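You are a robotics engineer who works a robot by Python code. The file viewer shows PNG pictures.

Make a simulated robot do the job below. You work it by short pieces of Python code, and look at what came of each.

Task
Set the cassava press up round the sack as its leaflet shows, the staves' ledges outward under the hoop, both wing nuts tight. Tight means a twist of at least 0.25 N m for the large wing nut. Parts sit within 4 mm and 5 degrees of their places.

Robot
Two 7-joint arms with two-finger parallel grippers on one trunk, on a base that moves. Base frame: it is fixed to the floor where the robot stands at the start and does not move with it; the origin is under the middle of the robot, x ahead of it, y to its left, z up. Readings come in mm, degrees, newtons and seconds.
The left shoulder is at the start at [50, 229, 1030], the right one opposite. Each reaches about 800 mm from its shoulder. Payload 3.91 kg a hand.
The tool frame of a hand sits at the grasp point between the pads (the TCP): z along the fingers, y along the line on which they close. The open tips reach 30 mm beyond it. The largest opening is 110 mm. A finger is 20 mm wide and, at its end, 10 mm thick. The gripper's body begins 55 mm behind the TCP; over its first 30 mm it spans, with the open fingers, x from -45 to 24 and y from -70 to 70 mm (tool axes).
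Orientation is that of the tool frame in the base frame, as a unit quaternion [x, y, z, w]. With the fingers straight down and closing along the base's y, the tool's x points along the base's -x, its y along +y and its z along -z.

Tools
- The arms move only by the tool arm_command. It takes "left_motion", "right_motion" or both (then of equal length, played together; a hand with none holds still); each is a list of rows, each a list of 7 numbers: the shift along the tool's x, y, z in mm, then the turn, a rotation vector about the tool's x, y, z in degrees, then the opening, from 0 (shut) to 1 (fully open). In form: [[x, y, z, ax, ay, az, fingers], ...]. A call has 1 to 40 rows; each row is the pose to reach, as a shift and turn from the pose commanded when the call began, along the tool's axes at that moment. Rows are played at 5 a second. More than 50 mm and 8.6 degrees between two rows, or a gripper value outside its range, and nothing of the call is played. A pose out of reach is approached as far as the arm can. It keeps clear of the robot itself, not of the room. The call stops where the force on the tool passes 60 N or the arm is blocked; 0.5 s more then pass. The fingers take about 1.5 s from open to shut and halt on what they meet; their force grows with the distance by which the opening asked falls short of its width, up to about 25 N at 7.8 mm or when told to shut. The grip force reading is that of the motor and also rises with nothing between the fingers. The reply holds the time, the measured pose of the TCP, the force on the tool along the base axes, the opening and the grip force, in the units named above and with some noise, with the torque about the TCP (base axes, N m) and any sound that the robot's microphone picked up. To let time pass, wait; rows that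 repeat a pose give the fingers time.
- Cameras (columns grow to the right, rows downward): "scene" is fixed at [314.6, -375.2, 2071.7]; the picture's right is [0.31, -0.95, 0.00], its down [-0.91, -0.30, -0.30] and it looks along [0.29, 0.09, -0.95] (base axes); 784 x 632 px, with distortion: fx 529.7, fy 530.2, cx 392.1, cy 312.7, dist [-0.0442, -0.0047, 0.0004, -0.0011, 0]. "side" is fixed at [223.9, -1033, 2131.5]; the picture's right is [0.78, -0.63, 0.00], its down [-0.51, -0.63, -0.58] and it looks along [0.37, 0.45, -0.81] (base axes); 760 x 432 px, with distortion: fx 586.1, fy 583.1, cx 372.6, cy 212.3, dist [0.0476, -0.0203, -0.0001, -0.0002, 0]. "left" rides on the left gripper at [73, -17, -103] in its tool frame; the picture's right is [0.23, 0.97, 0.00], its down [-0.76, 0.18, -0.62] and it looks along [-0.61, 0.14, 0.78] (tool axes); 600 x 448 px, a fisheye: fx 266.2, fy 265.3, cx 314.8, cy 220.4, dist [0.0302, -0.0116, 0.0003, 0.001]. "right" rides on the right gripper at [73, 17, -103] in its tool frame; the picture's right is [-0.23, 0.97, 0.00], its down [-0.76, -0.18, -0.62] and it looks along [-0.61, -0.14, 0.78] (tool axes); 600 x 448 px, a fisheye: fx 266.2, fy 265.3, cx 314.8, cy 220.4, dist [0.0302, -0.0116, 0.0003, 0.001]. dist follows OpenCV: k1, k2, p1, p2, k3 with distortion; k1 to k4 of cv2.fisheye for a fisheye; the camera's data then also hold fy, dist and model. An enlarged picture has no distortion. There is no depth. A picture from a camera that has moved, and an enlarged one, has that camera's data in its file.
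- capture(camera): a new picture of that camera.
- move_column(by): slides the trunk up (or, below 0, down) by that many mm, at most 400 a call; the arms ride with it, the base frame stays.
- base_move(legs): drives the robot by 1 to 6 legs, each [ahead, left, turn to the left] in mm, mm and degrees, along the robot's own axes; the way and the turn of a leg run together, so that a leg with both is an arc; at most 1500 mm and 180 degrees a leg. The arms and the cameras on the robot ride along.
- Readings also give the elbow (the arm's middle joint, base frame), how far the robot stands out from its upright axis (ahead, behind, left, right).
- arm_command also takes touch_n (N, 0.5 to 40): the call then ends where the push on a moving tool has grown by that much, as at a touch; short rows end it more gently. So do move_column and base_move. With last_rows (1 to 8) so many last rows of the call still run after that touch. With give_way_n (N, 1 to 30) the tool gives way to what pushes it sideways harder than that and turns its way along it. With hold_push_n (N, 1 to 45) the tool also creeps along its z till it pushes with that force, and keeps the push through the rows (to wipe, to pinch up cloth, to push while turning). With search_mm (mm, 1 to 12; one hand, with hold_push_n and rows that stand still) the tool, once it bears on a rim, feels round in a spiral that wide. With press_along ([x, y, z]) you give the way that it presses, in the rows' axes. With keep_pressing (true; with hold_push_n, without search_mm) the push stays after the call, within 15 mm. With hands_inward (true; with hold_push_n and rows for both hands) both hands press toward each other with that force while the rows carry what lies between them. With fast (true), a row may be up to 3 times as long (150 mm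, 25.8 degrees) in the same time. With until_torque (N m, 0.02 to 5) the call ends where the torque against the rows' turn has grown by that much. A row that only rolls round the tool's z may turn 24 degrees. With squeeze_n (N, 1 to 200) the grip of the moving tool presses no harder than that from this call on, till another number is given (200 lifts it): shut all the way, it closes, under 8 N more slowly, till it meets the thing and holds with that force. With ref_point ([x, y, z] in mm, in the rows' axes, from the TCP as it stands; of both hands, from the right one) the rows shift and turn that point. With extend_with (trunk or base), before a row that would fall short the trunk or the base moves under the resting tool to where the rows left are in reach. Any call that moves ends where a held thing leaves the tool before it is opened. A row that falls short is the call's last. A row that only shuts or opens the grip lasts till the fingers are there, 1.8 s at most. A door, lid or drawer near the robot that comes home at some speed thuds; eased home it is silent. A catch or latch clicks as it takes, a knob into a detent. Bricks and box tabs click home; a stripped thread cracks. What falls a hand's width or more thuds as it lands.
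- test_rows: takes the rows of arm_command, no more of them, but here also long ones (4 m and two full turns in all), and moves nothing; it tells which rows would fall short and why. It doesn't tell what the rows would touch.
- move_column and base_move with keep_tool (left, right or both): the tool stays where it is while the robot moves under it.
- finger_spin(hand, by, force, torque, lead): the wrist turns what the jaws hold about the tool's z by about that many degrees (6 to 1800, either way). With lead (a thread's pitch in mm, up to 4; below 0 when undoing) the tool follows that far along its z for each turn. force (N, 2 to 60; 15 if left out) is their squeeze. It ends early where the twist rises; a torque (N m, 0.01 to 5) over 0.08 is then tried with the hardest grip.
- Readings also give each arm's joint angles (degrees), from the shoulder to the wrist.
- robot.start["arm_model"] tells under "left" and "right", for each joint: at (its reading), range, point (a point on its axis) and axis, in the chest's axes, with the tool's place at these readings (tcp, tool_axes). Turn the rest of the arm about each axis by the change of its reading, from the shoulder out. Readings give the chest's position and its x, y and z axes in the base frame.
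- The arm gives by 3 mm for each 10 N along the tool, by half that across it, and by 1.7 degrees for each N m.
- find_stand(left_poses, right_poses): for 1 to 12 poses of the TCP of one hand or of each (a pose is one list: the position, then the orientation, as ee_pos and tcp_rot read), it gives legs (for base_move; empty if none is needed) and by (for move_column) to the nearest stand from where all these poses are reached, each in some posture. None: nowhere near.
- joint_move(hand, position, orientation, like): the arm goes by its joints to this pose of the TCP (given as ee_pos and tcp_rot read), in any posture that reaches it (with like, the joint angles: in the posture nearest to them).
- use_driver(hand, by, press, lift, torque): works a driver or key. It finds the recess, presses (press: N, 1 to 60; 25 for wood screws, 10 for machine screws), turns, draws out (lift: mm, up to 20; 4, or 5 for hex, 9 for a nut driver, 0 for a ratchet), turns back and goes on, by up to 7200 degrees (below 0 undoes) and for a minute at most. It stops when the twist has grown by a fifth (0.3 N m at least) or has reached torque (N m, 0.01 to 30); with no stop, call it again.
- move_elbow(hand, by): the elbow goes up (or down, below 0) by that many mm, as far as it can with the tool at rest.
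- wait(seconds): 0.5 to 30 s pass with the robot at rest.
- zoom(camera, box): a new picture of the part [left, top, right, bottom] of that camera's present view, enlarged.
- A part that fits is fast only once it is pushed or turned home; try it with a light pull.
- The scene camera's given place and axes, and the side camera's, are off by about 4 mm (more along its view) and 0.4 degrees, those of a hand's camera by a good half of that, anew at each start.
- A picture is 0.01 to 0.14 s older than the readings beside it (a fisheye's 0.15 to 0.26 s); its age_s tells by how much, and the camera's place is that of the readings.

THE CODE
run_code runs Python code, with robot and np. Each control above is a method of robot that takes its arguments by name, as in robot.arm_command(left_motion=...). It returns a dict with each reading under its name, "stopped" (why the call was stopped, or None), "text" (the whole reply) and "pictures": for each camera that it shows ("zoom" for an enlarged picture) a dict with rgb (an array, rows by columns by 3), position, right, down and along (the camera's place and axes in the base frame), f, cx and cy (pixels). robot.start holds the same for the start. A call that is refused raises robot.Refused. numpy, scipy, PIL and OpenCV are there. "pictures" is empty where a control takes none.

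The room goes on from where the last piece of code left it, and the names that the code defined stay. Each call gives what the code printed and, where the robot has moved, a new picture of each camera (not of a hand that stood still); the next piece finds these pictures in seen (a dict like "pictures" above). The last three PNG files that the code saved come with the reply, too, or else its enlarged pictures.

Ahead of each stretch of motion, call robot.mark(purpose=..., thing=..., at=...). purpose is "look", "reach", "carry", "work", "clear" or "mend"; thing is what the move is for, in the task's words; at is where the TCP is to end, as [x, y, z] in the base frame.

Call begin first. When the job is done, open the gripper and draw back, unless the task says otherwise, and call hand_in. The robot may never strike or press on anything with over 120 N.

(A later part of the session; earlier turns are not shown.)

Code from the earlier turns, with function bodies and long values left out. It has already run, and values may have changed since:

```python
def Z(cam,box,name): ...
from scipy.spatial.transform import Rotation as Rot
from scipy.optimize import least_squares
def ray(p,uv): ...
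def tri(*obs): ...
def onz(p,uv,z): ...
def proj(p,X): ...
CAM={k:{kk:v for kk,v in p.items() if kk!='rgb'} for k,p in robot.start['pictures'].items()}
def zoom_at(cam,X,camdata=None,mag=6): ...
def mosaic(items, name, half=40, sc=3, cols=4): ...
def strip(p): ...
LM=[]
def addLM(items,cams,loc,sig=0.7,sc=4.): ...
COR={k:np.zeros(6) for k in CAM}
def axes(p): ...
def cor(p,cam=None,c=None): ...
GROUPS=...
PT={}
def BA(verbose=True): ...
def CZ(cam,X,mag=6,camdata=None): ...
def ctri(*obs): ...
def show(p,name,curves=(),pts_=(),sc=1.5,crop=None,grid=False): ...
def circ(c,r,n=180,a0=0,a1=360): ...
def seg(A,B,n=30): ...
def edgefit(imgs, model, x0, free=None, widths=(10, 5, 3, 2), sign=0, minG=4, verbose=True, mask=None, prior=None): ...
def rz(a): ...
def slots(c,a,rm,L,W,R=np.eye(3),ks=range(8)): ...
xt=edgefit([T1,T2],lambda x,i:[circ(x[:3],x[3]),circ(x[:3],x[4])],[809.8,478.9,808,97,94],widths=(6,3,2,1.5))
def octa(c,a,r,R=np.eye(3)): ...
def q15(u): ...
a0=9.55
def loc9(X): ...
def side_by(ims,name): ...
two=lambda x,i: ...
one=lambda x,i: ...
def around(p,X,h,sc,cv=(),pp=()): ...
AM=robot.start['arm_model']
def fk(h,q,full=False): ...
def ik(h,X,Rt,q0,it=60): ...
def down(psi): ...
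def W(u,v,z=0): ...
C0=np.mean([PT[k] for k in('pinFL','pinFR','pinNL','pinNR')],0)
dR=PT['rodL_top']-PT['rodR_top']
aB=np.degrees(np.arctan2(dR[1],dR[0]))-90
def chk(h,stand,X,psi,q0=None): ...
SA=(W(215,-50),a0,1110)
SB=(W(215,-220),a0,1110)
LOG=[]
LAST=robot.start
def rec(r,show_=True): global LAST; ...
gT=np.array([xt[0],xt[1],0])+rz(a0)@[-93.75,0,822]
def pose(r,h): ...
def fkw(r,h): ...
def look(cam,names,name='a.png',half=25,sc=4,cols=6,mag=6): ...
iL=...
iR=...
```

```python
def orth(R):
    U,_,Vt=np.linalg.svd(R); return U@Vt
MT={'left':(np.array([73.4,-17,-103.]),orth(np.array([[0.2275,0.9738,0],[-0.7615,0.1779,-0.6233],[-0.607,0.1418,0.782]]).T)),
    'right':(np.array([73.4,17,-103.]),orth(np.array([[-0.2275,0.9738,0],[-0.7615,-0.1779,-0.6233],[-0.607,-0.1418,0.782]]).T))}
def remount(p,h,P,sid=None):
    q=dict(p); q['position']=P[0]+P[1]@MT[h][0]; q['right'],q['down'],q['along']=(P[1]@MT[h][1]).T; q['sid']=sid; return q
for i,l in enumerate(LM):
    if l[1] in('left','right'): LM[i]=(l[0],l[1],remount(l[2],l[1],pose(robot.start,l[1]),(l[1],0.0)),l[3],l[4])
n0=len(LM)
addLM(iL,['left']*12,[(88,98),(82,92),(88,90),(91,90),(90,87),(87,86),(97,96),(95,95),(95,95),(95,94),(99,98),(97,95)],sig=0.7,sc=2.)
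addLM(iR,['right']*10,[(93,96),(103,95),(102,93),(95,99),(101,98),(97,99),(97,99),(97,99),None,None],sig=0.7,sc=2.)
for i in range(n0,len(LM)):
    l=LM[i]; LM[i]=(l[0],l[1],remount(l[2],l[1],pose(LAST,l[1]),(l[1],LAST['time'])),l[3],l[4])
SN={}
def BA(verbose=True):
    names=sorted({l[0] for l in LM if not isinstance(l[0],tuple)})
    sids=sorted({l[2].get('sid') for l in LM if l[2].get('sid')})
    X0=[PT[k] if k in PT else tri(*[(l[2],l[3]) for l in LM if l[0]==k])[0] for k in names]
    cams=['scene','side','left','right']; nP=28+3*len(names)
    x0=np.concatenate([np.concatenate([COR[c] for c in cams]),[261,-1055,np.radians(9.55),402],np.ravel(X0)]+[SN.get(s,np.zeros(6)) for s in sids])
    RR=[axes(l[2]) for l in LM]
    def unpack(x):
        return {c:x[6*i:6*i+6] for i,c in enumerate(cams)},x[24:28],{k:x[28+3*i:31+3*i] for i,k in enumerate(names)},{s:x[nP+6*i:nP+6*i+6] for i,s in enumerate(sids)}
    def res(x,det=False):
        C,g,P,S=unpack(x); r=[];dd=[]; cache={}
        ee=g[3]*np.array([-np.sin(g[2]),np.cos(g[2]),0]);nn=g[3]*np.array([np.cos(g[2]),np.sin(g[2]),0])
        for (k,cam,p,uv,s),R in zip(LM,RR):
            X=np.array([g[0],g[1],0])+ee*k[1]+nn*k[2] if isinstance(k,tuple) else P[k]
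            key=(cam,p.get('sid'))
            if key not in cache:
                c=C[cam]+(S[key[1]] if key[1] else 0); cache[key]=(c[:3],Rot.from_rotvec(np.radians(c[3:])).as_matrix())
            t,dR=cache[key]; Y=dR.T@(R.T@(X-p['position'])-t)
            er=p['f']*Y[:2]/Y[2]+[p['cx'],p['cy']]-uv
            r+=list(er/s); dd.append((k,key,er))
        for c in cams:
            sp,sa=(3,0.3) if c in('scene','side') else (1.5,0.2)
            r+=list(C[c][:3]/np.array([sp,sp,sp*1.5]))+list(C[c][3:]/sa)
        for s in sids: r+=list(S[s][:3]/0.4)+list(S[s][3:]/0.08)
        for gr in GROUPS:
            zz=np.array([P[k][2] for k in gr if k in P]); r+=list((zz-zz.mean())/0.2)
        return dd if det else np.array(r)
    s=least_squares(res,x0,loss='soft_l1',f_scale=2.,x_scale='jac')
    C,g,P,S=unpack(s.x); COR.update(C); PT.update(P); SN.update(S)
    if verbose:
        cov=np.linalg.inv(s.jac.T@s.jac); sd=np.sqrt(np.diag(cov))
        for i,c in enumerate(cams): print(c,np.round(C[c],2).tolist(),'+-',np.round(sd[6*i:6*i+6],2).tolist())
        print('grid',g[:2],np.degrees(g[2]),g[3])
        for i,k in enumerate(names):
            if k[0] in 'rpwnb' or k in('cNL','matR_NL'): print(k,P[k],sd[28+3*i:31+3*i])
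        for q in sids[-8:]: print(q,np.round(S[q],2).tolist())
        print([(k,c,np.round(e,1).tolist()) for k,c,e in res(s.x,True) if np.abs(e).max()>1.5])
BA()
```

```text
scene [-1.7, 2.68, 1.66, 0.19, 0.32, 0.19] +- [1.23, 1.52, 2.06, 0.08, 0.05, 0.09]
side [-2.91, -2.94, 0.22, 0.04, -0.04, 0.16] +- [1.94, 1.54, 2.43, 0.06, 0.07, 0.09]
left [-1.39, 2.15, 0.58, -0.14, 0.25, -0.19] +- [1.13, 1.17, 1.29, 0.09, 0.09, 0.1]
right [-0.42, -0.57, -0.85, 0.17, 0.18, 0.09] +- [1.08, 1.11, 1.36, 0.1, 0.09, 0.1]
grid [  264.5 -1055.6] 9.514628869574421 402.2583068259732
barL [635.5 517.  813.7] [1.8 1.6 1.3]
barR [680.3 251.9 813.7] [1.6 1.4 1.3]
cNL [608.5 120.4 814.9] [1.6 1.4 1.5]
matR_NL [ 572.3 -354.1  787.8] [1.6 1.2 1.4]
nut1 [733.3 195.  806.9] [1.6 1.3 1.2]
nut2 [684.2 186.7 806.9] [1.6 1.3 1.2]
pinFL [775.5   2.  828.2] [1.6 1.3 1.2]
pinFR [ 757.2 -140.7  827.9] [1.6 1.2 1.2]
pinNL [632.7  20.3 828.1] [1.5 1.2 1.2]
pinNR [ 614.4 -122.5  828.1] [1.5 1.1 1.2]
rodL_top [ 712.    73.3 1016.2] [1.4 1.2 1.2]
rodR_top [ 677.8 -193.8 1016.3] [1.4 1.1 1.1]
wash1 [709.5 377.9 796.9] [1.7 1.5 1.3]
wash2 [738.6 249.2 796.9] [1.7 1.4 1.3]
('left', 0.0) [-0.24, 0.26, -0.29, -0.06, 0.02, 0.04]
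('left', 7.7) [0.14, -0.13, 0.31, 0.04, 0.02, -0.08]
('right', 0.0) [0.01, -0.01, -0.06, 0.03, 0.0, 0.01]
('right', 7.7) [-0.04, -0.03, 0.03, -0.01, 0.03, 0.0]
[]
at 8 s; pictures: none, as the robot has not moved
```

```python
OPEN={'left':1.0,'right':1.0}
PSI={'left':8.3,'right':8.3}
def SR(s): return Rot.from_rotvec(np.radians([s[4],s[5],0])).as_matrix()@down(s[3])
def state(h,r=None):
    p,R=pose(r or LAST,h)
    z=-R[:,2]; ax=np.cross([0,0,1],z); n=np.linalg.norm(ax); tv=ax/n*np.arcsin(min(n,1)) if n>1e-9 else np.zeros(3)
    R0=Rot.from_rotvec(-tv).as_matrix()@R
    psi=np.degrees(np.arctan2(-R0[1,0],-R0[0,0])); psi+=360*np.round((PSI[h]-psi)/360)
    return np.array([*p,psi,*np.degrees(tv[:2]),OPEN[h]])
def K(p=None,psi=None,w=None,tilt=None,r=0,v=45):
    return dict(p=p,psi=psi,w=w,tilt=tilt,r=r,v=v)
def plan(h,keys_,s0=None,ramp=True,dang=8.2):
    s0=state(h) if s0 is None else s0
    S=[s0];Rr=[0];V=[keys_[0]['v']]
    for k in keys_:
        s=S[-1].copy()
        if k['p'] is not None: s[:3]=k['p']
        if k['psi'] is not None: s[3]=k['psi']
        if k['tilt'] is not None: s[4:6]=k['tilt']
        elif len(S)==1 and np.abs(s[4:6]).max()<1.0: s[4:6]=0
        if k['w'] is not None: s[6]=k['w']/110.
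        S.append(s);Rr.append(k['r']);V.append(k['v'])
    D=[S[0]];DV=[V[1]]
    for i in range(1,len(S)):
        A=D[-1];B=S[i]
        if i<len(S)-1 and Rr[i]>0:
            l1=np.linalg.norm(B[:3]-A[:3]);l2=np.linalg.norm(S[i+1][:3]-B[:3])
            P1=B+(A-B)*min(1,Rr[i]/max(l1,1e-6));P2=B+(S[i+1]-B)*min(0.5 if Rr[i+1]>0 else 0.9,Rr[i]/max(l2,1e-6))
            for t in np.linspace(0,1,60)[1:]: D.append(A+(P1-A)*t);DV.append(V[i])
            for t in np.linspace(0,1,60)[1:]: D.append((1-t)**2*P1+2*t*(1-t)*B+t*t*P2);DV.append(V[i]*(1-t)+V[i+1]*t)
        else:
            for t in np.linspace(0,1,100)[1:]: D.append(A+(B-A)*t);DV.append(V[i])
    D=np.array(D);d=np.diff(D,axis=0)
    cst=np.maximum.reduce([np.linalg.norm(d[:,:3],axis=1)/np.array(DV[1:]),np.linalg.norm(d[:,3:6],axis=1)/dang,np.abs(d[:,6])/0.2])
    cs=np.concatenate([[0],np.cumsum(cst+1e-9)]);T=cs[-1]
    n=max(1,int(np.ceil(T)))
    def prof(n):
        wv=np.ones(n)
        if ramp and n>=3: wv[0]=0.55;wv[-1]=0.4
        if ramp and n>=6: wv[-1]=0.3;wv[-2]=0.7
        return wv
    while prof(n).sum()<T: n+=1
    tt=np.cumsum(prof(n));tt*=T/tt[-1]
    return s0,np.stack([np.interp(tt,cs,D[:,j]) for j in range(7)],1)
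def torows(s0,SS):
    R0=SR(s0);rows=[];prev=np.zeros(3)
    for s in SS:
        rv=Rot.from_matrix(R0.T@SR(s)).as_rotvec(degrees=True);n=np.linalg.norm(rv)
        if n>1e-6:
            alt=rv*(1-360/n)
            if np.linalg.norm(alt-prev)<np.linalg.norm(rv-prev): rv=alt
        prev=rv
        rows.append([round(float(t),3) for t in [*(R0.T@(s[:3]-s0[:3])),*rv,np.clip(s[6],0,1)]])
    return rows
def brief(r,h):
    s=state(h,r)
    print(f"t={r['time']} {h} pos {s[:3]} psi {s[3]:.2f} tilt {np.round(s[4:6],2).tolist()} w {r[h+'_width']} gf {r[h+'_grasp_force']} F {r[h+'_force']} T {r[h+'_ft_torque']} q {r[h+'_joint angles']} chest z {r['chest position'][2]}")
    known=('time','left_','right_','trunk travel','robot x','stands out','chest ')
    for ln in r['text'].split('\n'):
        if not ln.startswith(known): print('   !',ln)
def test(h,keys_,s0=None):
    s0,SS=plan(h,keys_,s0); rows=torows(s0,SS); print(len(rows),'rows')
    if len(rows)>40: rows=rows[::-1][::2][::-1]
    print(robot.test_rows(**{h+'_motion':rows})['text'])
def run(h,s0,SS,**kw):
    r=robot.arm_command(**{h+'_motion':torows(s0,SS)},**kw); rec(r,False)
    OPEN[h]=float(SS[-1][6]); 
    if not r['stopped']: PSI[h]=SS[-1][3]
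    PSI[h]=state(h)[3]; brief(r,h); return r
def go(h,keys_,hold=0,ramp=True,**kw):
    s0,SS=plan(h,keys_,ramp=ramp)
    if hold: SS=np.vstack([SS]+[SS[-1]]*hold)
    return run(h,s0,SS,**kw)
def grip(h,w,n=1,**kw):
    s0=state(h);s=s0.copy();s[6]=w/110.
    return run(h,s0,np.array([s]*n),**kw)
def ZF(cam,X,mag=6):
    # corrected enlargement, hand cameras tied to the TCP reading
    cd=CAM[cam] if cam in('scene','side') else remount(CAM[cam],cam,pose(LAST,cam))
    z=zoom_at(cam,X,cor(cd,cam),mag)
    if cam in('left','right'): z=remount(z,cam,pose(LAST,cam),(cam,LAST['time']))
    q=cor(z,cam); q['raw']=strip(z); return q
T1=ZF('scene',PT['~tray'])
tc=np.array([xt[0]+2.5,xt[1]-1,0])
gT=tc+rz(a0+8)@[-93.75,0,0]
psiT=90+a0+8
kk=[K(p=gT+[-20,-60,1020],r=120,psi=psiT-15),K(p=gT+[0,0,890],psi=psiT,w=28)]
test('left',kk)
s0,SS=plan('left',kk);print(SS)
```

```text
15 rows
every row is in reach
[[ 659.1   93.4 1127.3   12.6    0.    -0.1    1. ]
 [ 663.3  122.3 1116.8   20.4    0.    -0.1    1. ]
 [ 667.6  151.3 1106.2   28.3    0.    -0.1    1. ]
 [ 671.9  180.2 1095.7   36.2    0.    -0.1    1. ]
 [ 676.2  209.2 1085.1   44.     0.    -0.1    1. ]
 [ 680.5  238.1 1074.6   51.9    0.    -0.1    1. ]
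 [ 684.7  267.  1064.    59.7    0.    -0.     1. ]
 [ 689.1  296.  1052.7   67.6    0.    -0.     1. ]
 [ 693.8  325.1 1037.9   75.5    0.    -0.     1. ]
 [ 699.1  354.4 1018.3   83.3    0.    -0.     0.9]
 [ 705.1  384.1  991.7   91.2    0.    -0.     0.8]
 [ 711.5  411.   958.8   98.2    0.    -0.     0.6]
 [ 717.4  432.1  923.5  103.6    0.    -0.     0.4]
 [ 721.1  443.2  900.   106.4    0.     0.     0.3]
 [ 722.6  447.8  890.   107.5    0.     0.     0.3]]
at 8 s; pictures: scene, side, 145_zoom.png
```

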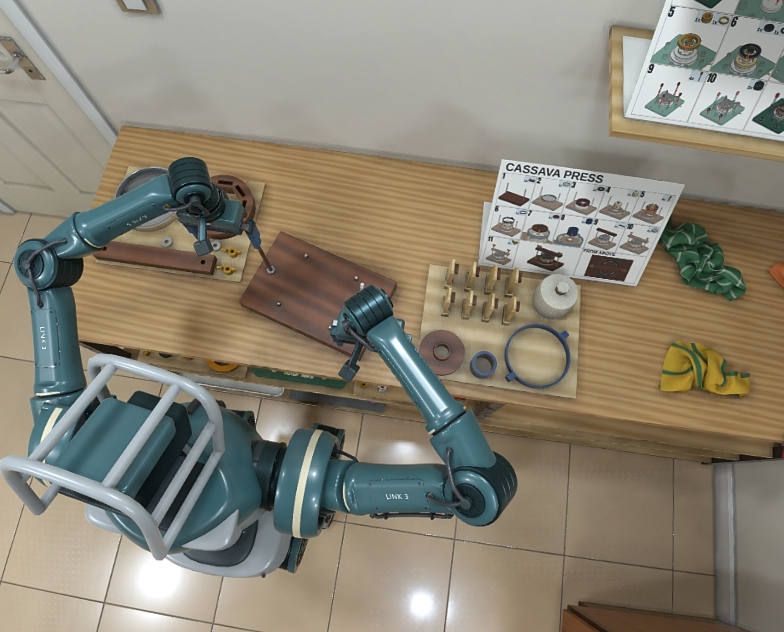

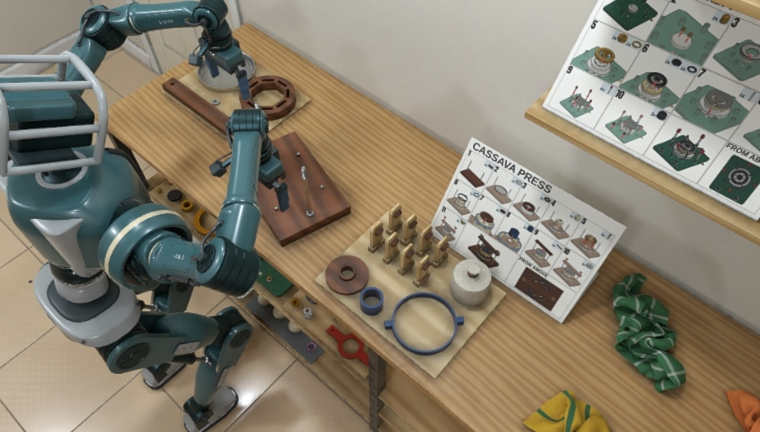

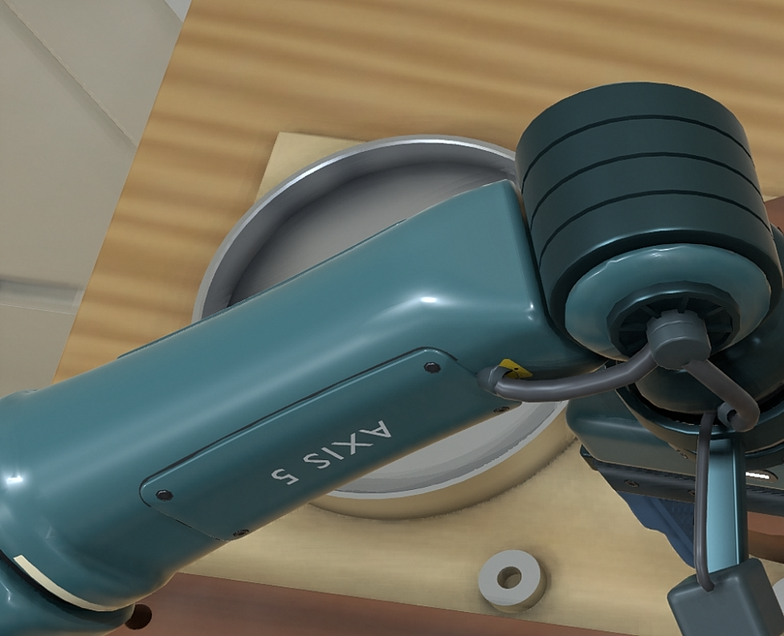

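```python
robot.mark(purpose='reach',thing='tray',at=(gT+[0,0,823]).tolist())
r=go('left',kk)
def lookF(cam,names,name='a.png',half=50,sc=2,cols=6,mag=6):
    items=[]
    for k in names:
        try:
            z=ZF(cam,PT[k],mag); uv=proj(z,PT[k])[0]; raw=dict(z['raw']); raw['rgb']=z['rgb']; items.append((k,raw,uv))
        except Exception as ex: print(k,ex)
    if name: mosaic(items,name,half=half,sc=sc,cols=cols)
    return items
iL=lookF('left',['wash1','wash2','nut1','nut2','barL','barR','rodL_top','pinFL','matL_FL','matL_FR'])
```

```text
t=11.0 left pos [721.4 448.1 887.7] psi 107.66 tilt [0.3, 0.21] w 27.6 gf 0.0 F [-0.7, 0.0, -0.4] T [0.01, 0.03, 0.03] q [93.3, 40.3, -106.2, 47.3, -78.7, 81.6, -74.7] chest z 1110.6
   ! left joints allow a turn about the tool's z of: [90.0, -250.0]
   ! stops so far: 1
at 11 s; pictures: scene, left, side, a.png
```

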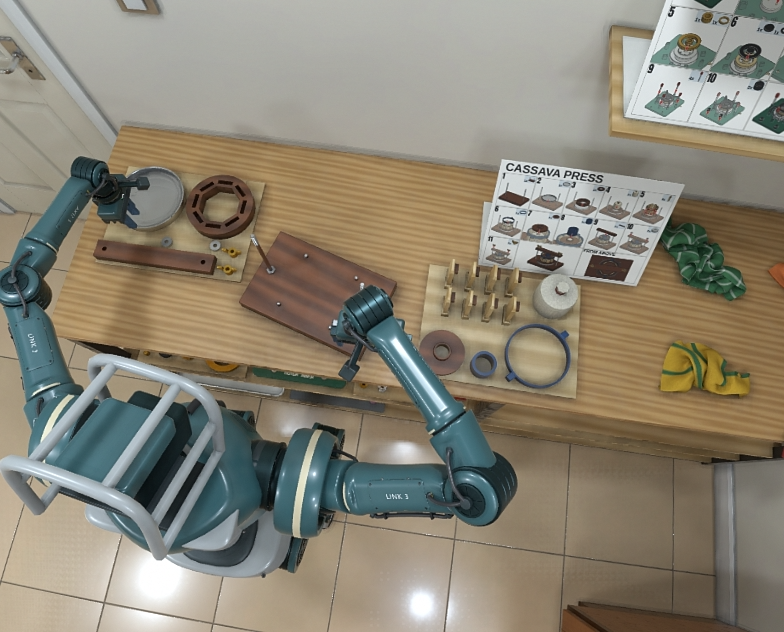

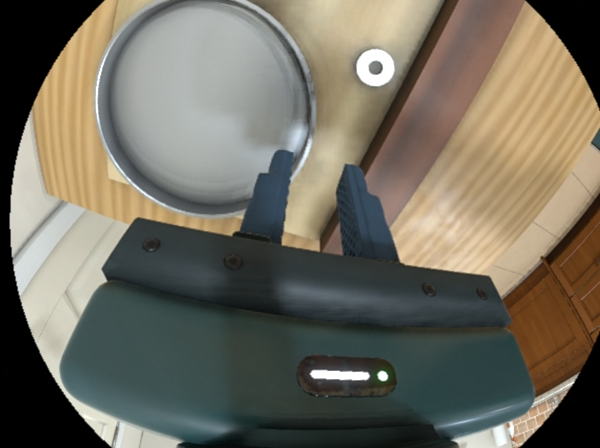

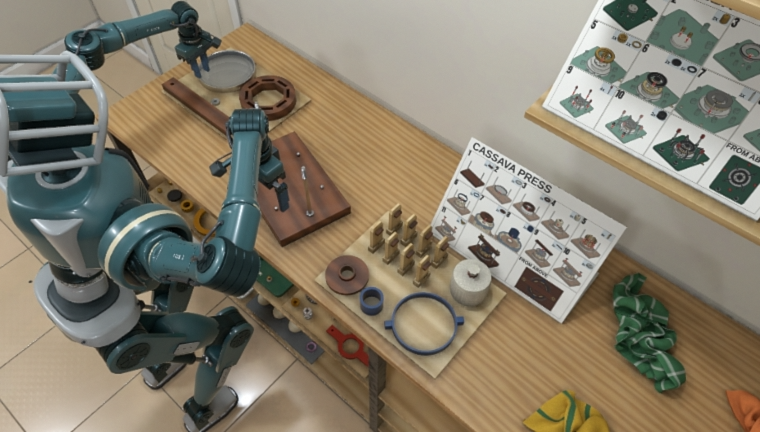

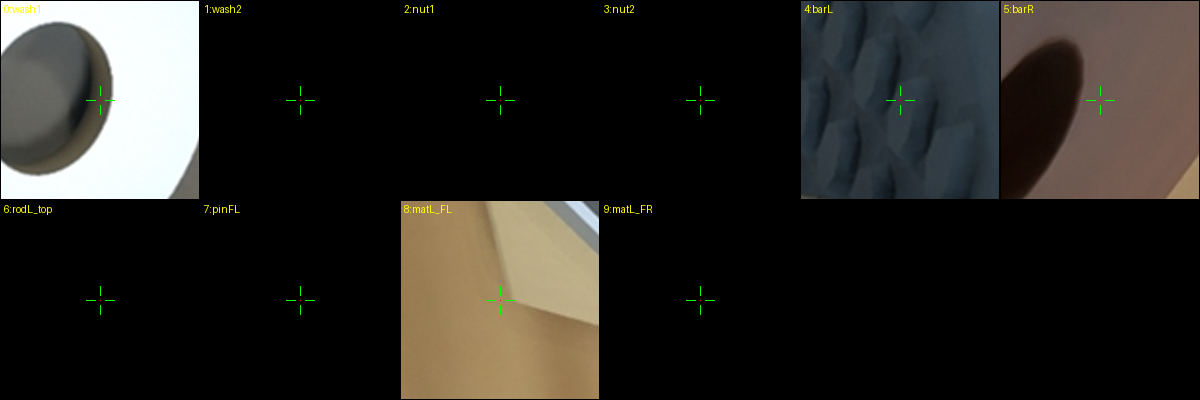

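```python
def circLM(cam,k,rad,mag=6,widths=(40,20,8,3),sign=0,X=None,a0_=0,a1_=360):
    X=PT[k] if X is None else X
    z=ZF(cam,X,mag)
    x=edgefit([z],lambda x,i:[circ(x[:3],x[3],90,a0_,a1_)],[*X,rad],free=[0,1],widths=widths[:1],verbose=False,sign=sign)
    x=edgefit([z],lambda x,i:[circ(x[:3],x[3],90,a0_,a1_)],x,free=[0,1,3],widths=widths[1:],sign=sign)
    return z,x
z,x=circLM('left','wash1',14.5,mag=4); print(x[:3]-PT['wash1'],z['age_s'])
r=rec(robot.wait(seconds=0.5),False); brief(r,'left')
z,x=circLM('left','wash1',14.5,mag=4); print(x[:3]-PT['wash1'],z['age_s'])
show(z,'a.png',[circ(x[:3],x[3]),circ(PT['wash1'],14.5)],sc=1)
zt=ZF('left',[tc[0],tc[1],810],mag=2)
x2=edgefit([zt],two,[tc[0],tc[1],810,95.65,91.85],free=[0,1,2],widths=(10,5,3,2)); print(x2[:3]-tc)
show(zt,'b.png',two(x2,0),sc=1.5)
```

```text
fit [713.37, 380.25, 796.87, 13.6] n 90 inl 1.0 med 0.01
[3.8 2.3 0. ] 0.218
t=11.5 left pos [721.3 448.  888.2] psi 107.57 tilt [0.23, 0.12] w 27.6 gf 0.1 F [0.4, 0.0, -1.1] T [0.0, -0.01, -0.03] q [93.4, 40.3, -106.3, 47.5, -78.8, 81.6, -74.7] chest z 1110.6
   ! stops so far: 1
fit [711.8, 378.31, 796.87, 13.9] n 90 inl 1.0 med 0.02
[2.3 0.4 0. ] 0.225
fit [814.55, 476.17, 807.87, 95.65, 91.85] n 298 inl 0.88 med 0.25
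[  2.6   0.1 807.9]
at 12 s; pictures: scene, side, a.png, b.png
```

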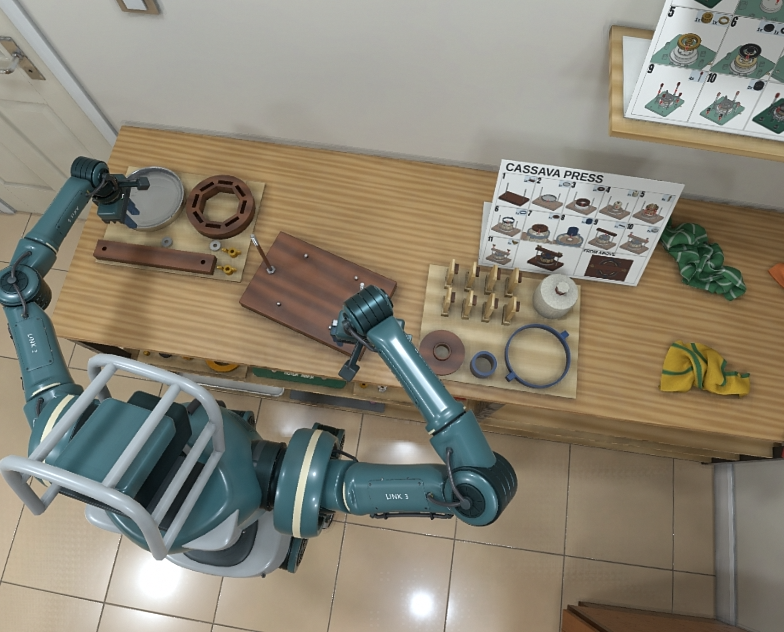

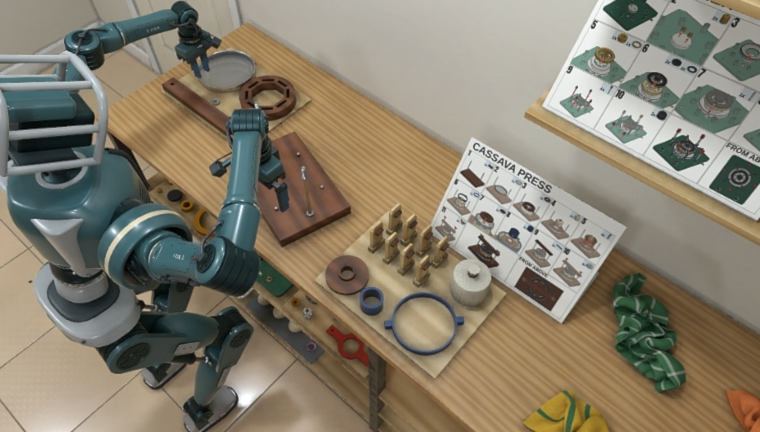

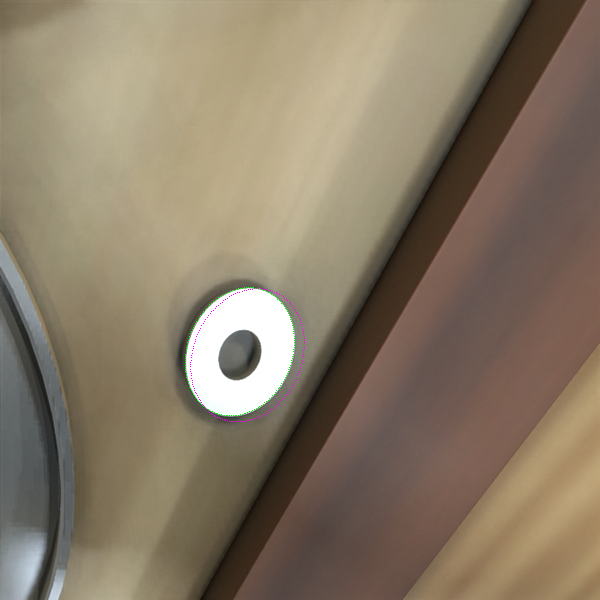

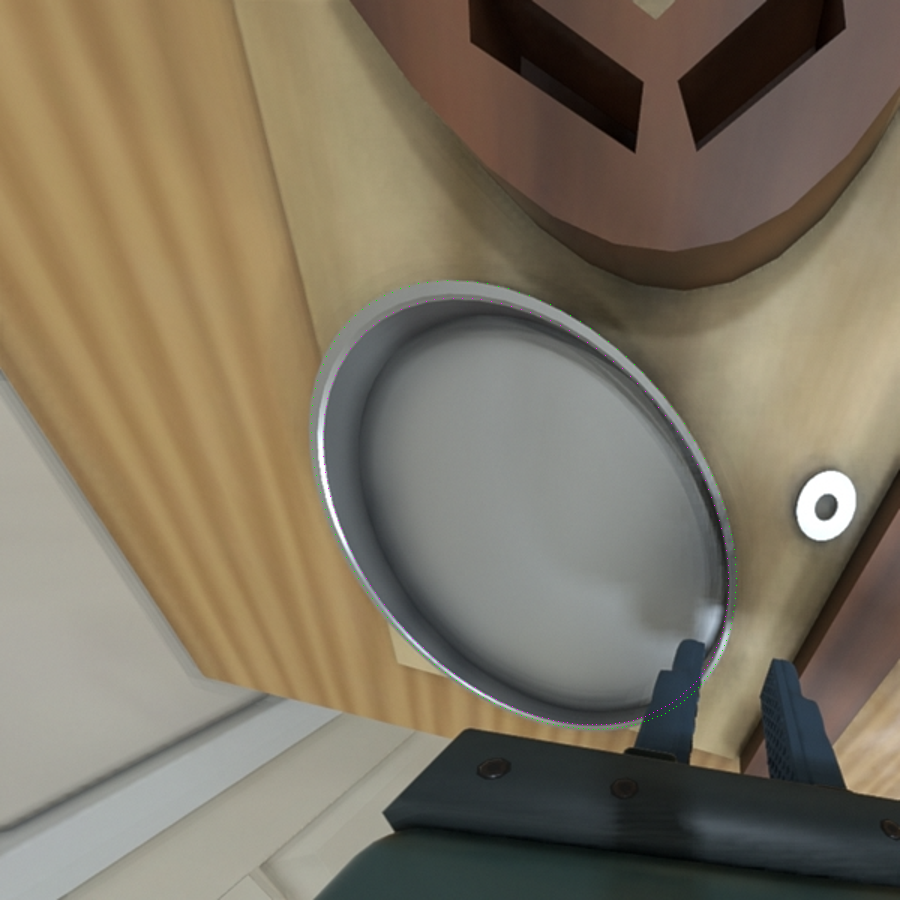

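```python
raw=dict(z['raw']); LM.append(('wash1','left',raw,proj(z,x[:3])[0],0.7))
def T2W(h,Xt,r=None):
    p,R=pose(r or LAST,h); return np.array(Xt,float)@R.T+p
def fingerlines(h,w,r=None):
    out=[]
    for s in(-1,1):
        y=s*w/2
        for A,B in[((10,y,30),(10,y,-30)),((-10,y,30),(-10,y,-30)),((10,y,30),(-10,y,30)),((10,y,30),(10,y+s*10,30)),((10,y+s*10,30),(10,y+s*10,10))]:
            out.append(T2W(h,seg(A,B,25),r))
    return out
zl=ZF('left',T2W('left',[10,0,15]),mag=3.5); show(zl,'a.png',fingerlines('left',27.6),sc=1.6)
zr1=ZF('right',T2W('right',[10,55,15]),mag=5); zr2=ZF('right',T2W('right',[10,-55,15]),mag=5)
side_by([show(zr2,None,fingerlines('right',110),sc=1.2),show(zr1,None,fingerlines('right',110),sc=1.2)],'b.png')
g1=ZF('scene',T2W('left',[0,0,-50]));g2=ZF('side',T2W('left',[0,0,-50]))
side_by([show(g1,None,fingerlines('left',27.6),sc=1.6,crop=(60,60,600,600)),show(g2,None,fingerlines('left',27.6),sc=1.8,crop=(180,0,600,434))],'c.png')
```

```text
at 12 s; pictures: a.png, b.png, c.png
```

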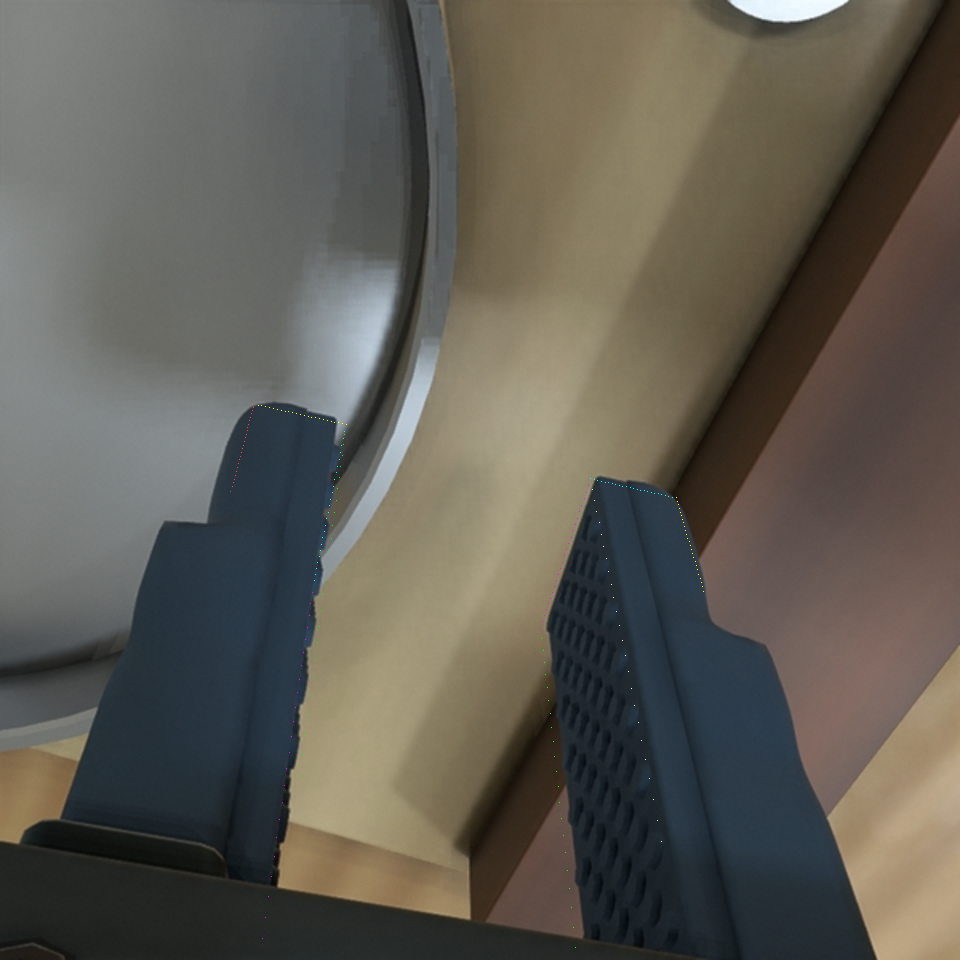

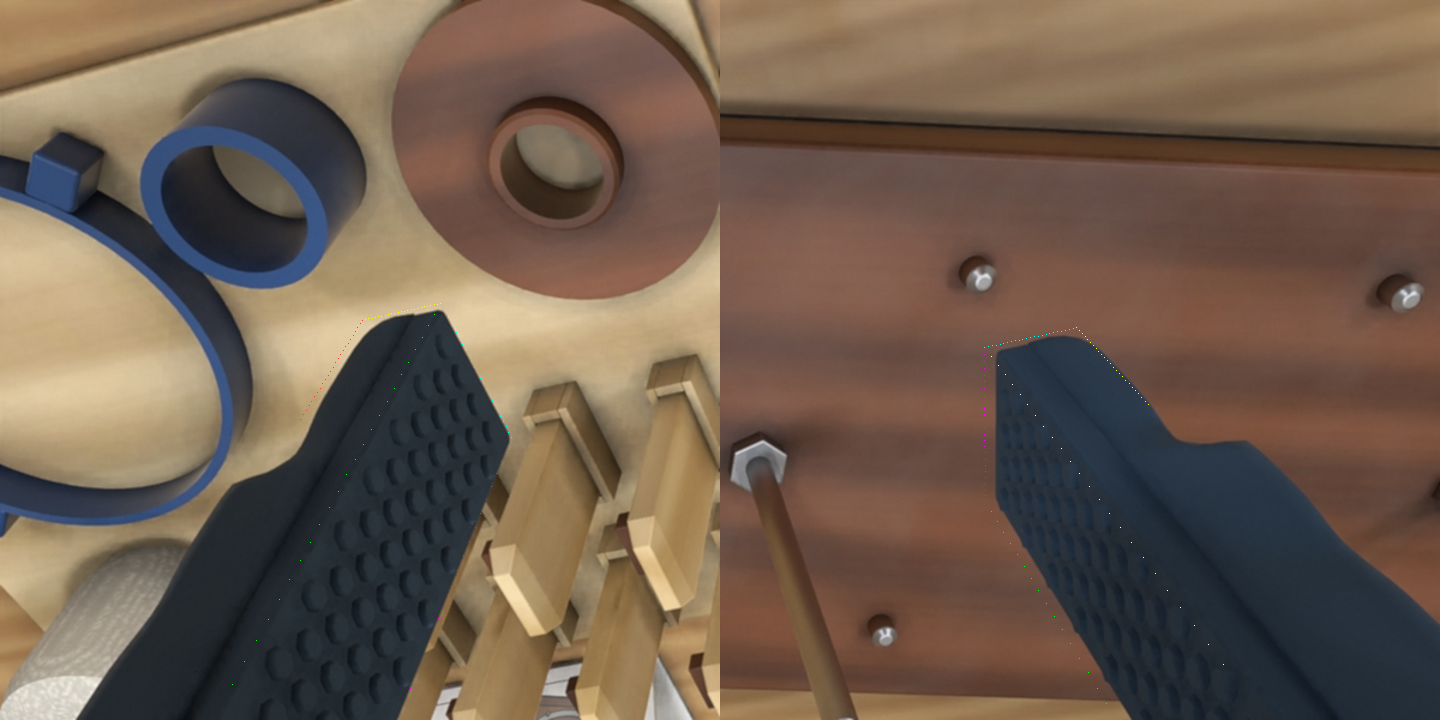

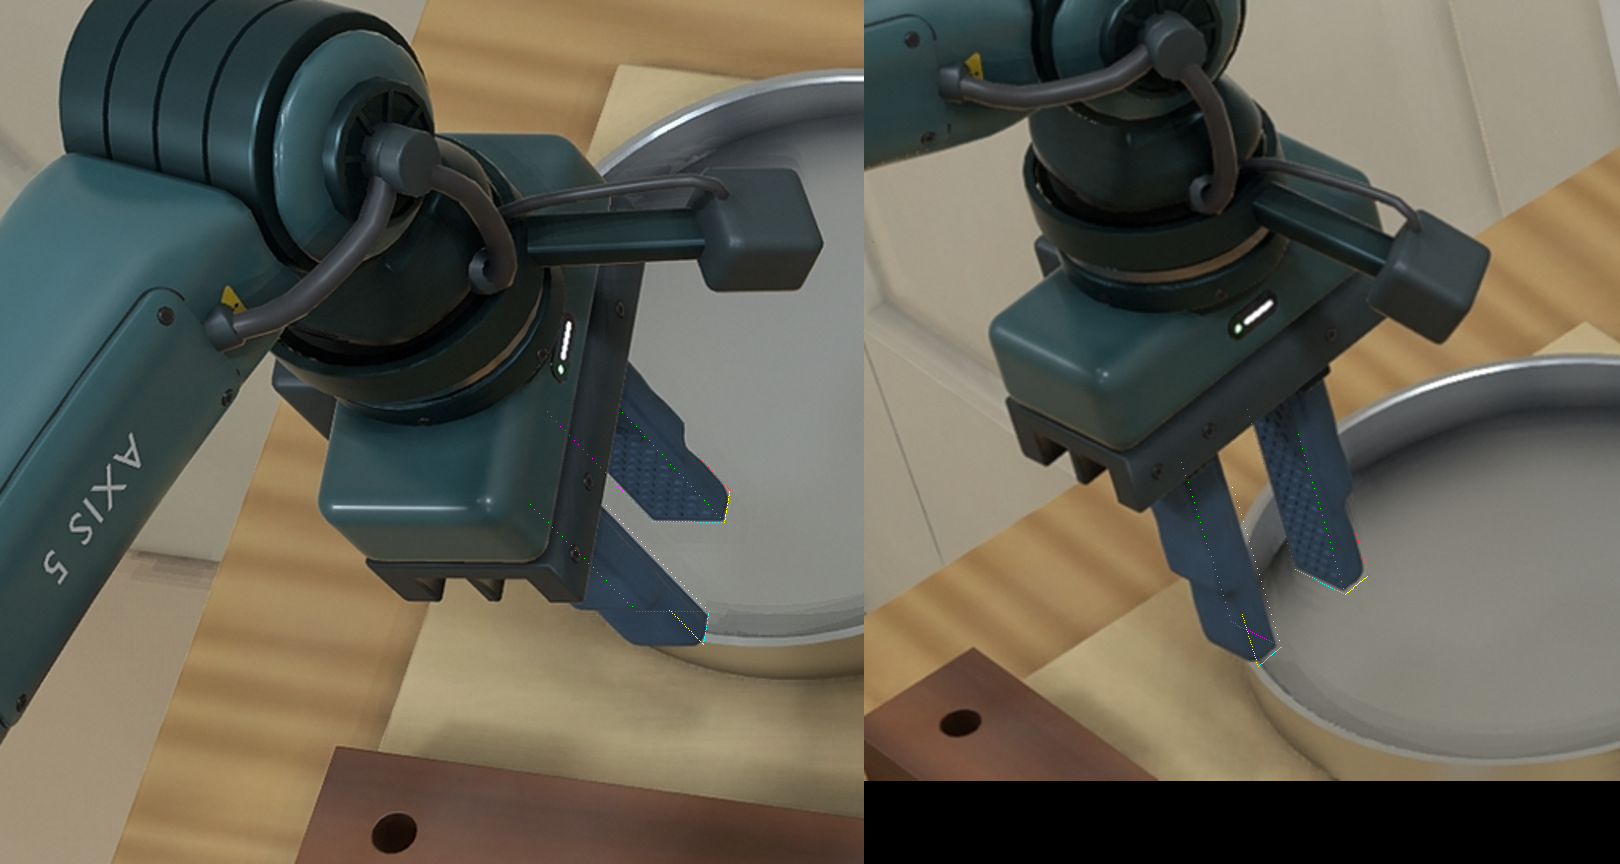

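```python
def unsc(u,sc,off=(0,0)): return (np.array(u,float)+0.5)/sc-0.5+np.array(off)
def addF(z,cam,h,w,sx,sy,uv,sig):
    X=T2W(h,[10*sx*0.98,sy*(w/2+0.7),29.8]); raw=dict(z['raw'])
    if cam in('left','right'): raw['sid']=None
    LM.append((('W',)+tuple(X),cam,raw,uv,sig))
addF(zl,'left','left',27.6,1,-1,unsc((336,418),1.6),1.5);addF(zl,'left','left',27.6,1,1,unsc((597,477),1.6),1.5);addF(zl,'left','left',27.6,-1,1,unsc((547,626),1.6),1.5)
addF(zr2,'right','right',110,1,-1,unsc((440,310),1.2),2.5);addF(zr2,'right','right',110,-1,-1,unsc((510,438),1.2),2.5)
addF(zr1,'right','right',110,1,1,unsc((277,352),1.2),2.5);addF(zr1,'right','right',110,-1,1,unsc((276,495),1.2),2.5)
for sx,sy,u in[(1,-1,(724,519)),(-1,-1,(653,520)),(1,1,(707,616))]: addF(g1,'scene','left',27.6,sx,sy,unsc(u,1.6,(60,60)),1.6)
for sx,sy,u in[(1,-1,(1344-864,592)),(-1,-1,(1295-864,570)),(1,1,(1277-864,644))]: addF(g2,'side','left',27.6,sx,sy,unsc(u,1.8,(180,0)),1.6)
import inspect
def BA(verbose=True):
    names=sorted({l[0] for l in LM if not isinstance(l[0],tuple)})
    sids=sorted({l[2].get('sid') for l in LM if l[2].get('sid')})
    X0=[PT[k] if k in PT else tri(*[(l[2],l[3]) for l in LM if l[0]==k])[0] for k in names]
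    cams=['scene','side','left','right']; nP=28+3*len(names)
    x0=np.concatenate([np.concatenate([COR[c] for c in cams]),[261,-1055,np.radians(9.55),402],np.ravel(X0)]+[SN.get(s,np.zeros(6)) for s in sids])
    RR=[axes(l[2]) for l in LM]
    def unpack(x):
        return {c:x[6*i:6*i+6] for i,c in enumerate(cams)},x[24:28],{k:x[28+3*i:31+3*i] for i,k in enumerate(names)},{s:x[nP+6*i:nP+6*i+6] for i,s in enumerate(sids)}
    def res(x,det=False):
        C,g,P,S=unpack(x); r=[];dd=[]; cache={}
        ee=g[3]*np.array([-np.sin(g[2]),np.cos(g[2]),0]);nn=g[3]*np.array([np.cos(g[2]),np.sin(g[2]),0])
        for (k,cam,p,uv,s),R in zip(LM,RR):
            if isinstance(k,tuple): X=np.array([g[0],g[1],0])+ee*k[1]+nn*k[2] if k[0]=='F' else np.array(k[1:])
            else: X=P[k]
            key=(cam,p.get('sid'))
            if key not in cache:
                c=C[cam]+(S[key[1]] if key[1] else 0); cache[key]=(c[:3],Rot.from_rotvec(np.radians(c[3:])).as_matrix())
            t,dR=cache[key]; Y=dR.T@(R.T@(X-p['position'])-t)
            er=p['f']*Y[:2]/Y[2]+[p['cx'],p['cy']]-uv
            r+=list(er/s); dd.append((k if not isinstance(k,tuple) else k[0],key,er))
        for c in cams:
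            sp,sa=(3,0.3) if c in('scene','side') else (1.5,0.2)
            r+=list(C[c][:3]/np.array([sp,sp,sp*1.5]))+list(C[c][3:]/sa)
        for s in sids: r+=list(S[s][:3]/0.4)+list(S[s][3:]/0.08)
        for gr in GROUPS:
            zz=np.array([P[k][2] for k in gr if k in P]); r+=list((zz-zz.mean())/0.2)
        return dd if det else np.array(r)
    s=least_squares(res,x0,loss='soft_l1',f_scale=2.,x_scale='jac')
    C,g,P,S=unpack(s.x); COR.update(C); PT.update(P); SN.update(S)
    if verbose:
        cov=np.linalg.inv(s.jac.T@s.jac); sd=np.sqrt(np.diag(cov))
        for i,c in enumerate(cams): print(c,np.round(C[c],2).tolist(),'+-',np.round(sd[6*i:6*i+6],2).tolist())
        print('grid',g[:2],np.degrees(g[2]),g[3])
        for i,k in enumerate(names):
            if k[0] in 'rpwnb' or k in('cNL','matR_NL'): print(k,P[k],sd[28+3*i:31+3*i])
        for q in sids[-6:]: print(q,np.round(S[q],2).tolist())
        print([(k,c,np.round(e,1).tolist()) for k,c,e in res(s.x,True) if np.abs(e).max()>1.5])
BA()
def recor(z):
    q=cor(z['raw'],z['cam']); q['rgb']=z['rgb']; q['raw']=z['raw']; return q
g1=recor(g1);g2=recor(g2); p,R=pose(LAST,'left')
for nm,u,v in[('rail +x bottom',(585,603),(1146,512)),('rail -x bottom',(408,600),(1035,462)),('rail -x top',(367,562),(1007,398)),('rail +x top',(556,567),(1120,455)),('teal +x top',(490,505),(1112,372)),('teal -x top',(320,503),(992,325)),('finger step',(685,440),(1352,494))]:
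    X,er=tri((g1,unsc(u,1.6,(60,60))),(g2,unsc((v[0]-864,v[1]),1.8,(180,0)))); print(nm,R.T@(X-p),er)
zt=recor(zt); x2=edgefit([zt],two,[tc[0],tc[1],810,95.65,91.85],free=[0,1,2],widths=(10,5,3,2))
T1=ZF('scene',x2[:3]);T2=ZF('side',x2[:3]);x3=edgefit([T1,T2],two,x2,widths=(5,3,2))
```

```text
scene [-1.53, 2.42, 0.77, 0.19, 0.33, 0.19] +- [0.79, 1.19, 0.99, 0.06, 0.03, 0.05]
side [-2.08, -2.42, -0.73, 0.05, -0.04, 0.16] +- [1.31, 1.13, 1.49, 0.04, 0.04, 0.06]
left [-1.18, 2.56, 1.51, -0.12, 0.23, -0.18] +- [0.23, 0.27, 0.55, 0.08, 0.07, 0.08]
right [-0.83, -0.73, -0.71, 0.15, 0.15, 0.1] +- [0.27, 0.33, 0.42, 0.09, 0.07, 0.07]
grid [  264.5 -1056.6] 9.505134508975583 402.37509939700686
barL [636.3 518.  812.4] [0.4 0.7 0.8]
barR [681.1 252.4 812.4] [0.4 0.4 0.8]
cNL [609.2 120.6 813.8] [0.6 0.7 1.1]
matR_NL [ 572.8 -354.5  786.9] [0.8 0.6 1.1]
nut1 [734.3 195.5 805.7] [0.4 0.4 0.7]
nut2 [685.1 187.1 805.7] [0.4 0.4 0.7]
pinFL [776.4   2.1 827.1] [0.5 0.4 0.6]
pinFR [ 758.1 -140.8  826.8] [0.6 0.4 0.6]
pinNL [633.5  20.5 827. ] [0.4 0.3 0.6]
pinNR [ 615.1 -122.5  826.9] [0.5 0.3 0.6]
rodL_top [ 712.9   73.6 1015.4] [0.4 0.3 0.5]
rodR_top [ 678.5 -193.9 1015.5] [0.5 0.4 0.5]
wash1 [710.6 378.8 795.4] [0.3 0.4 0.6]
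wash2 [739.6 249.8 795.4] [0.4 0.4 0.7]
('left', 0.0) [-0.18, 0.13, -0.42, -0.03, 0.01, 0.03]
('left', 7.7) [0.04, -0.21, 0.26, 0.04, 0.01, -0.08]
('left', 11.5) [0.21, 0.08, -0.0, -0.01, 0.02, 0.02]
('right', 0.0) [0.02, 0.02, -0.1, 0.03, 0.02, 0.0]
('right', 7.7) [0.16, -0.01, 0.21, -0.01, 0.04, 0.0]
[('W', ('right', None), [-0.5, -1.8]), ('W', ('right', None), [-0.3, -2.5]), ('W', ('right', None), [0.1, 4.3]), ('W', ('scene', None), [-0.5, 1.5]), ('W', ('side', None), [-0.1, 2.0])]
rail +x bottom [ 24.1  54.9 -56.3] [0.7, 0.7]
rail -x bottom [-26.7  49.8 -47.1] [0.6, 0.6]
rail -x top [-21.8  54.7 -75.8] [0.1, 0.1]
rail +x top [ 30.6  60.6 -84.3] [0.5, 0.5]
teal +x top [  21.    50.2 -100.3] [1.4, 1.4]
teal -x top [-22.5  50.8 -98.5] [0.3, 0.3]
finger step [ 12.4 -23.8  -1.2] [1.3, 1.3]
fit [813.99, 476.81, 807.44, 95.65, 91.85] n 298 inl 0.88 med 0.28
fit [813.28, 476.53, 808.63, 94.58, 92.04] n 505 inl 0.82 med 0.38
at 12 s; pictures: 170_zoom.png, 171_zoom.png
```

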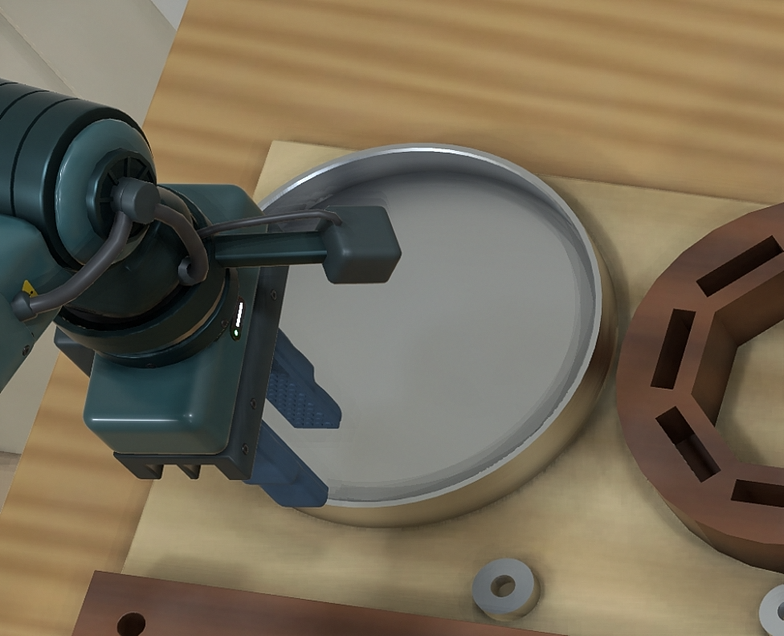

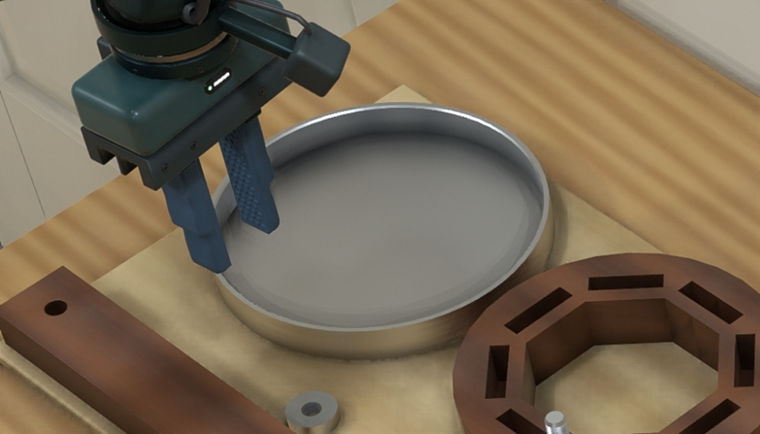

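```python
tc=np.array([813.7,476.7,0]); gT=tc+rz(psiT-90)@[-93.8,0,0]
robot.mark(purpose='reach',thing='tray',at=(gT+[0,0,822.8]).tolist())
r=go('left',[K(p=gT+[0,0,850],psi=psiT,w=24,r=10,v=30),K(p=gT+[0,0,822.8],w=20,v=18)])
r=grip('left',0,n=2)
F0=np.array(r['left_force']);T0=np.array(r['left_ft_torque'])
```

```text
t=13.0 left pos [726.1 448.3 824.3] psi 107.57 tilt [-0.32, -0.05] w 20.5 gf 0.1 F [0.5, 0.3, 0.9] T [0.04, 0.01, -0.04] q [85.5, 36.8, -105.4, 40.7, -78.1, 75.6, -78.0] chest z 1110.6
   ! left joints allow a turn about the tool's z of: [90.0, -250.0]
   ! stops so far: 1
t=13.7 left pos [725.9 448.4 824.3] psi 107.50 tilt [-0.23, -0.12] w 2.9 gf 25.1 F [0.3, 0.6, 0.4] T [0.03, 0.0, -0.06] q [85.6, 36.9, -105.4, 40.8, -78.2, 75.6, -78.0] chest z 1110.6
   ! left joints allow a turn about the tool's z of: [90.0, -250.0]
   ! stops so far: 1
at 14 s; pictures: scene, left, side
```

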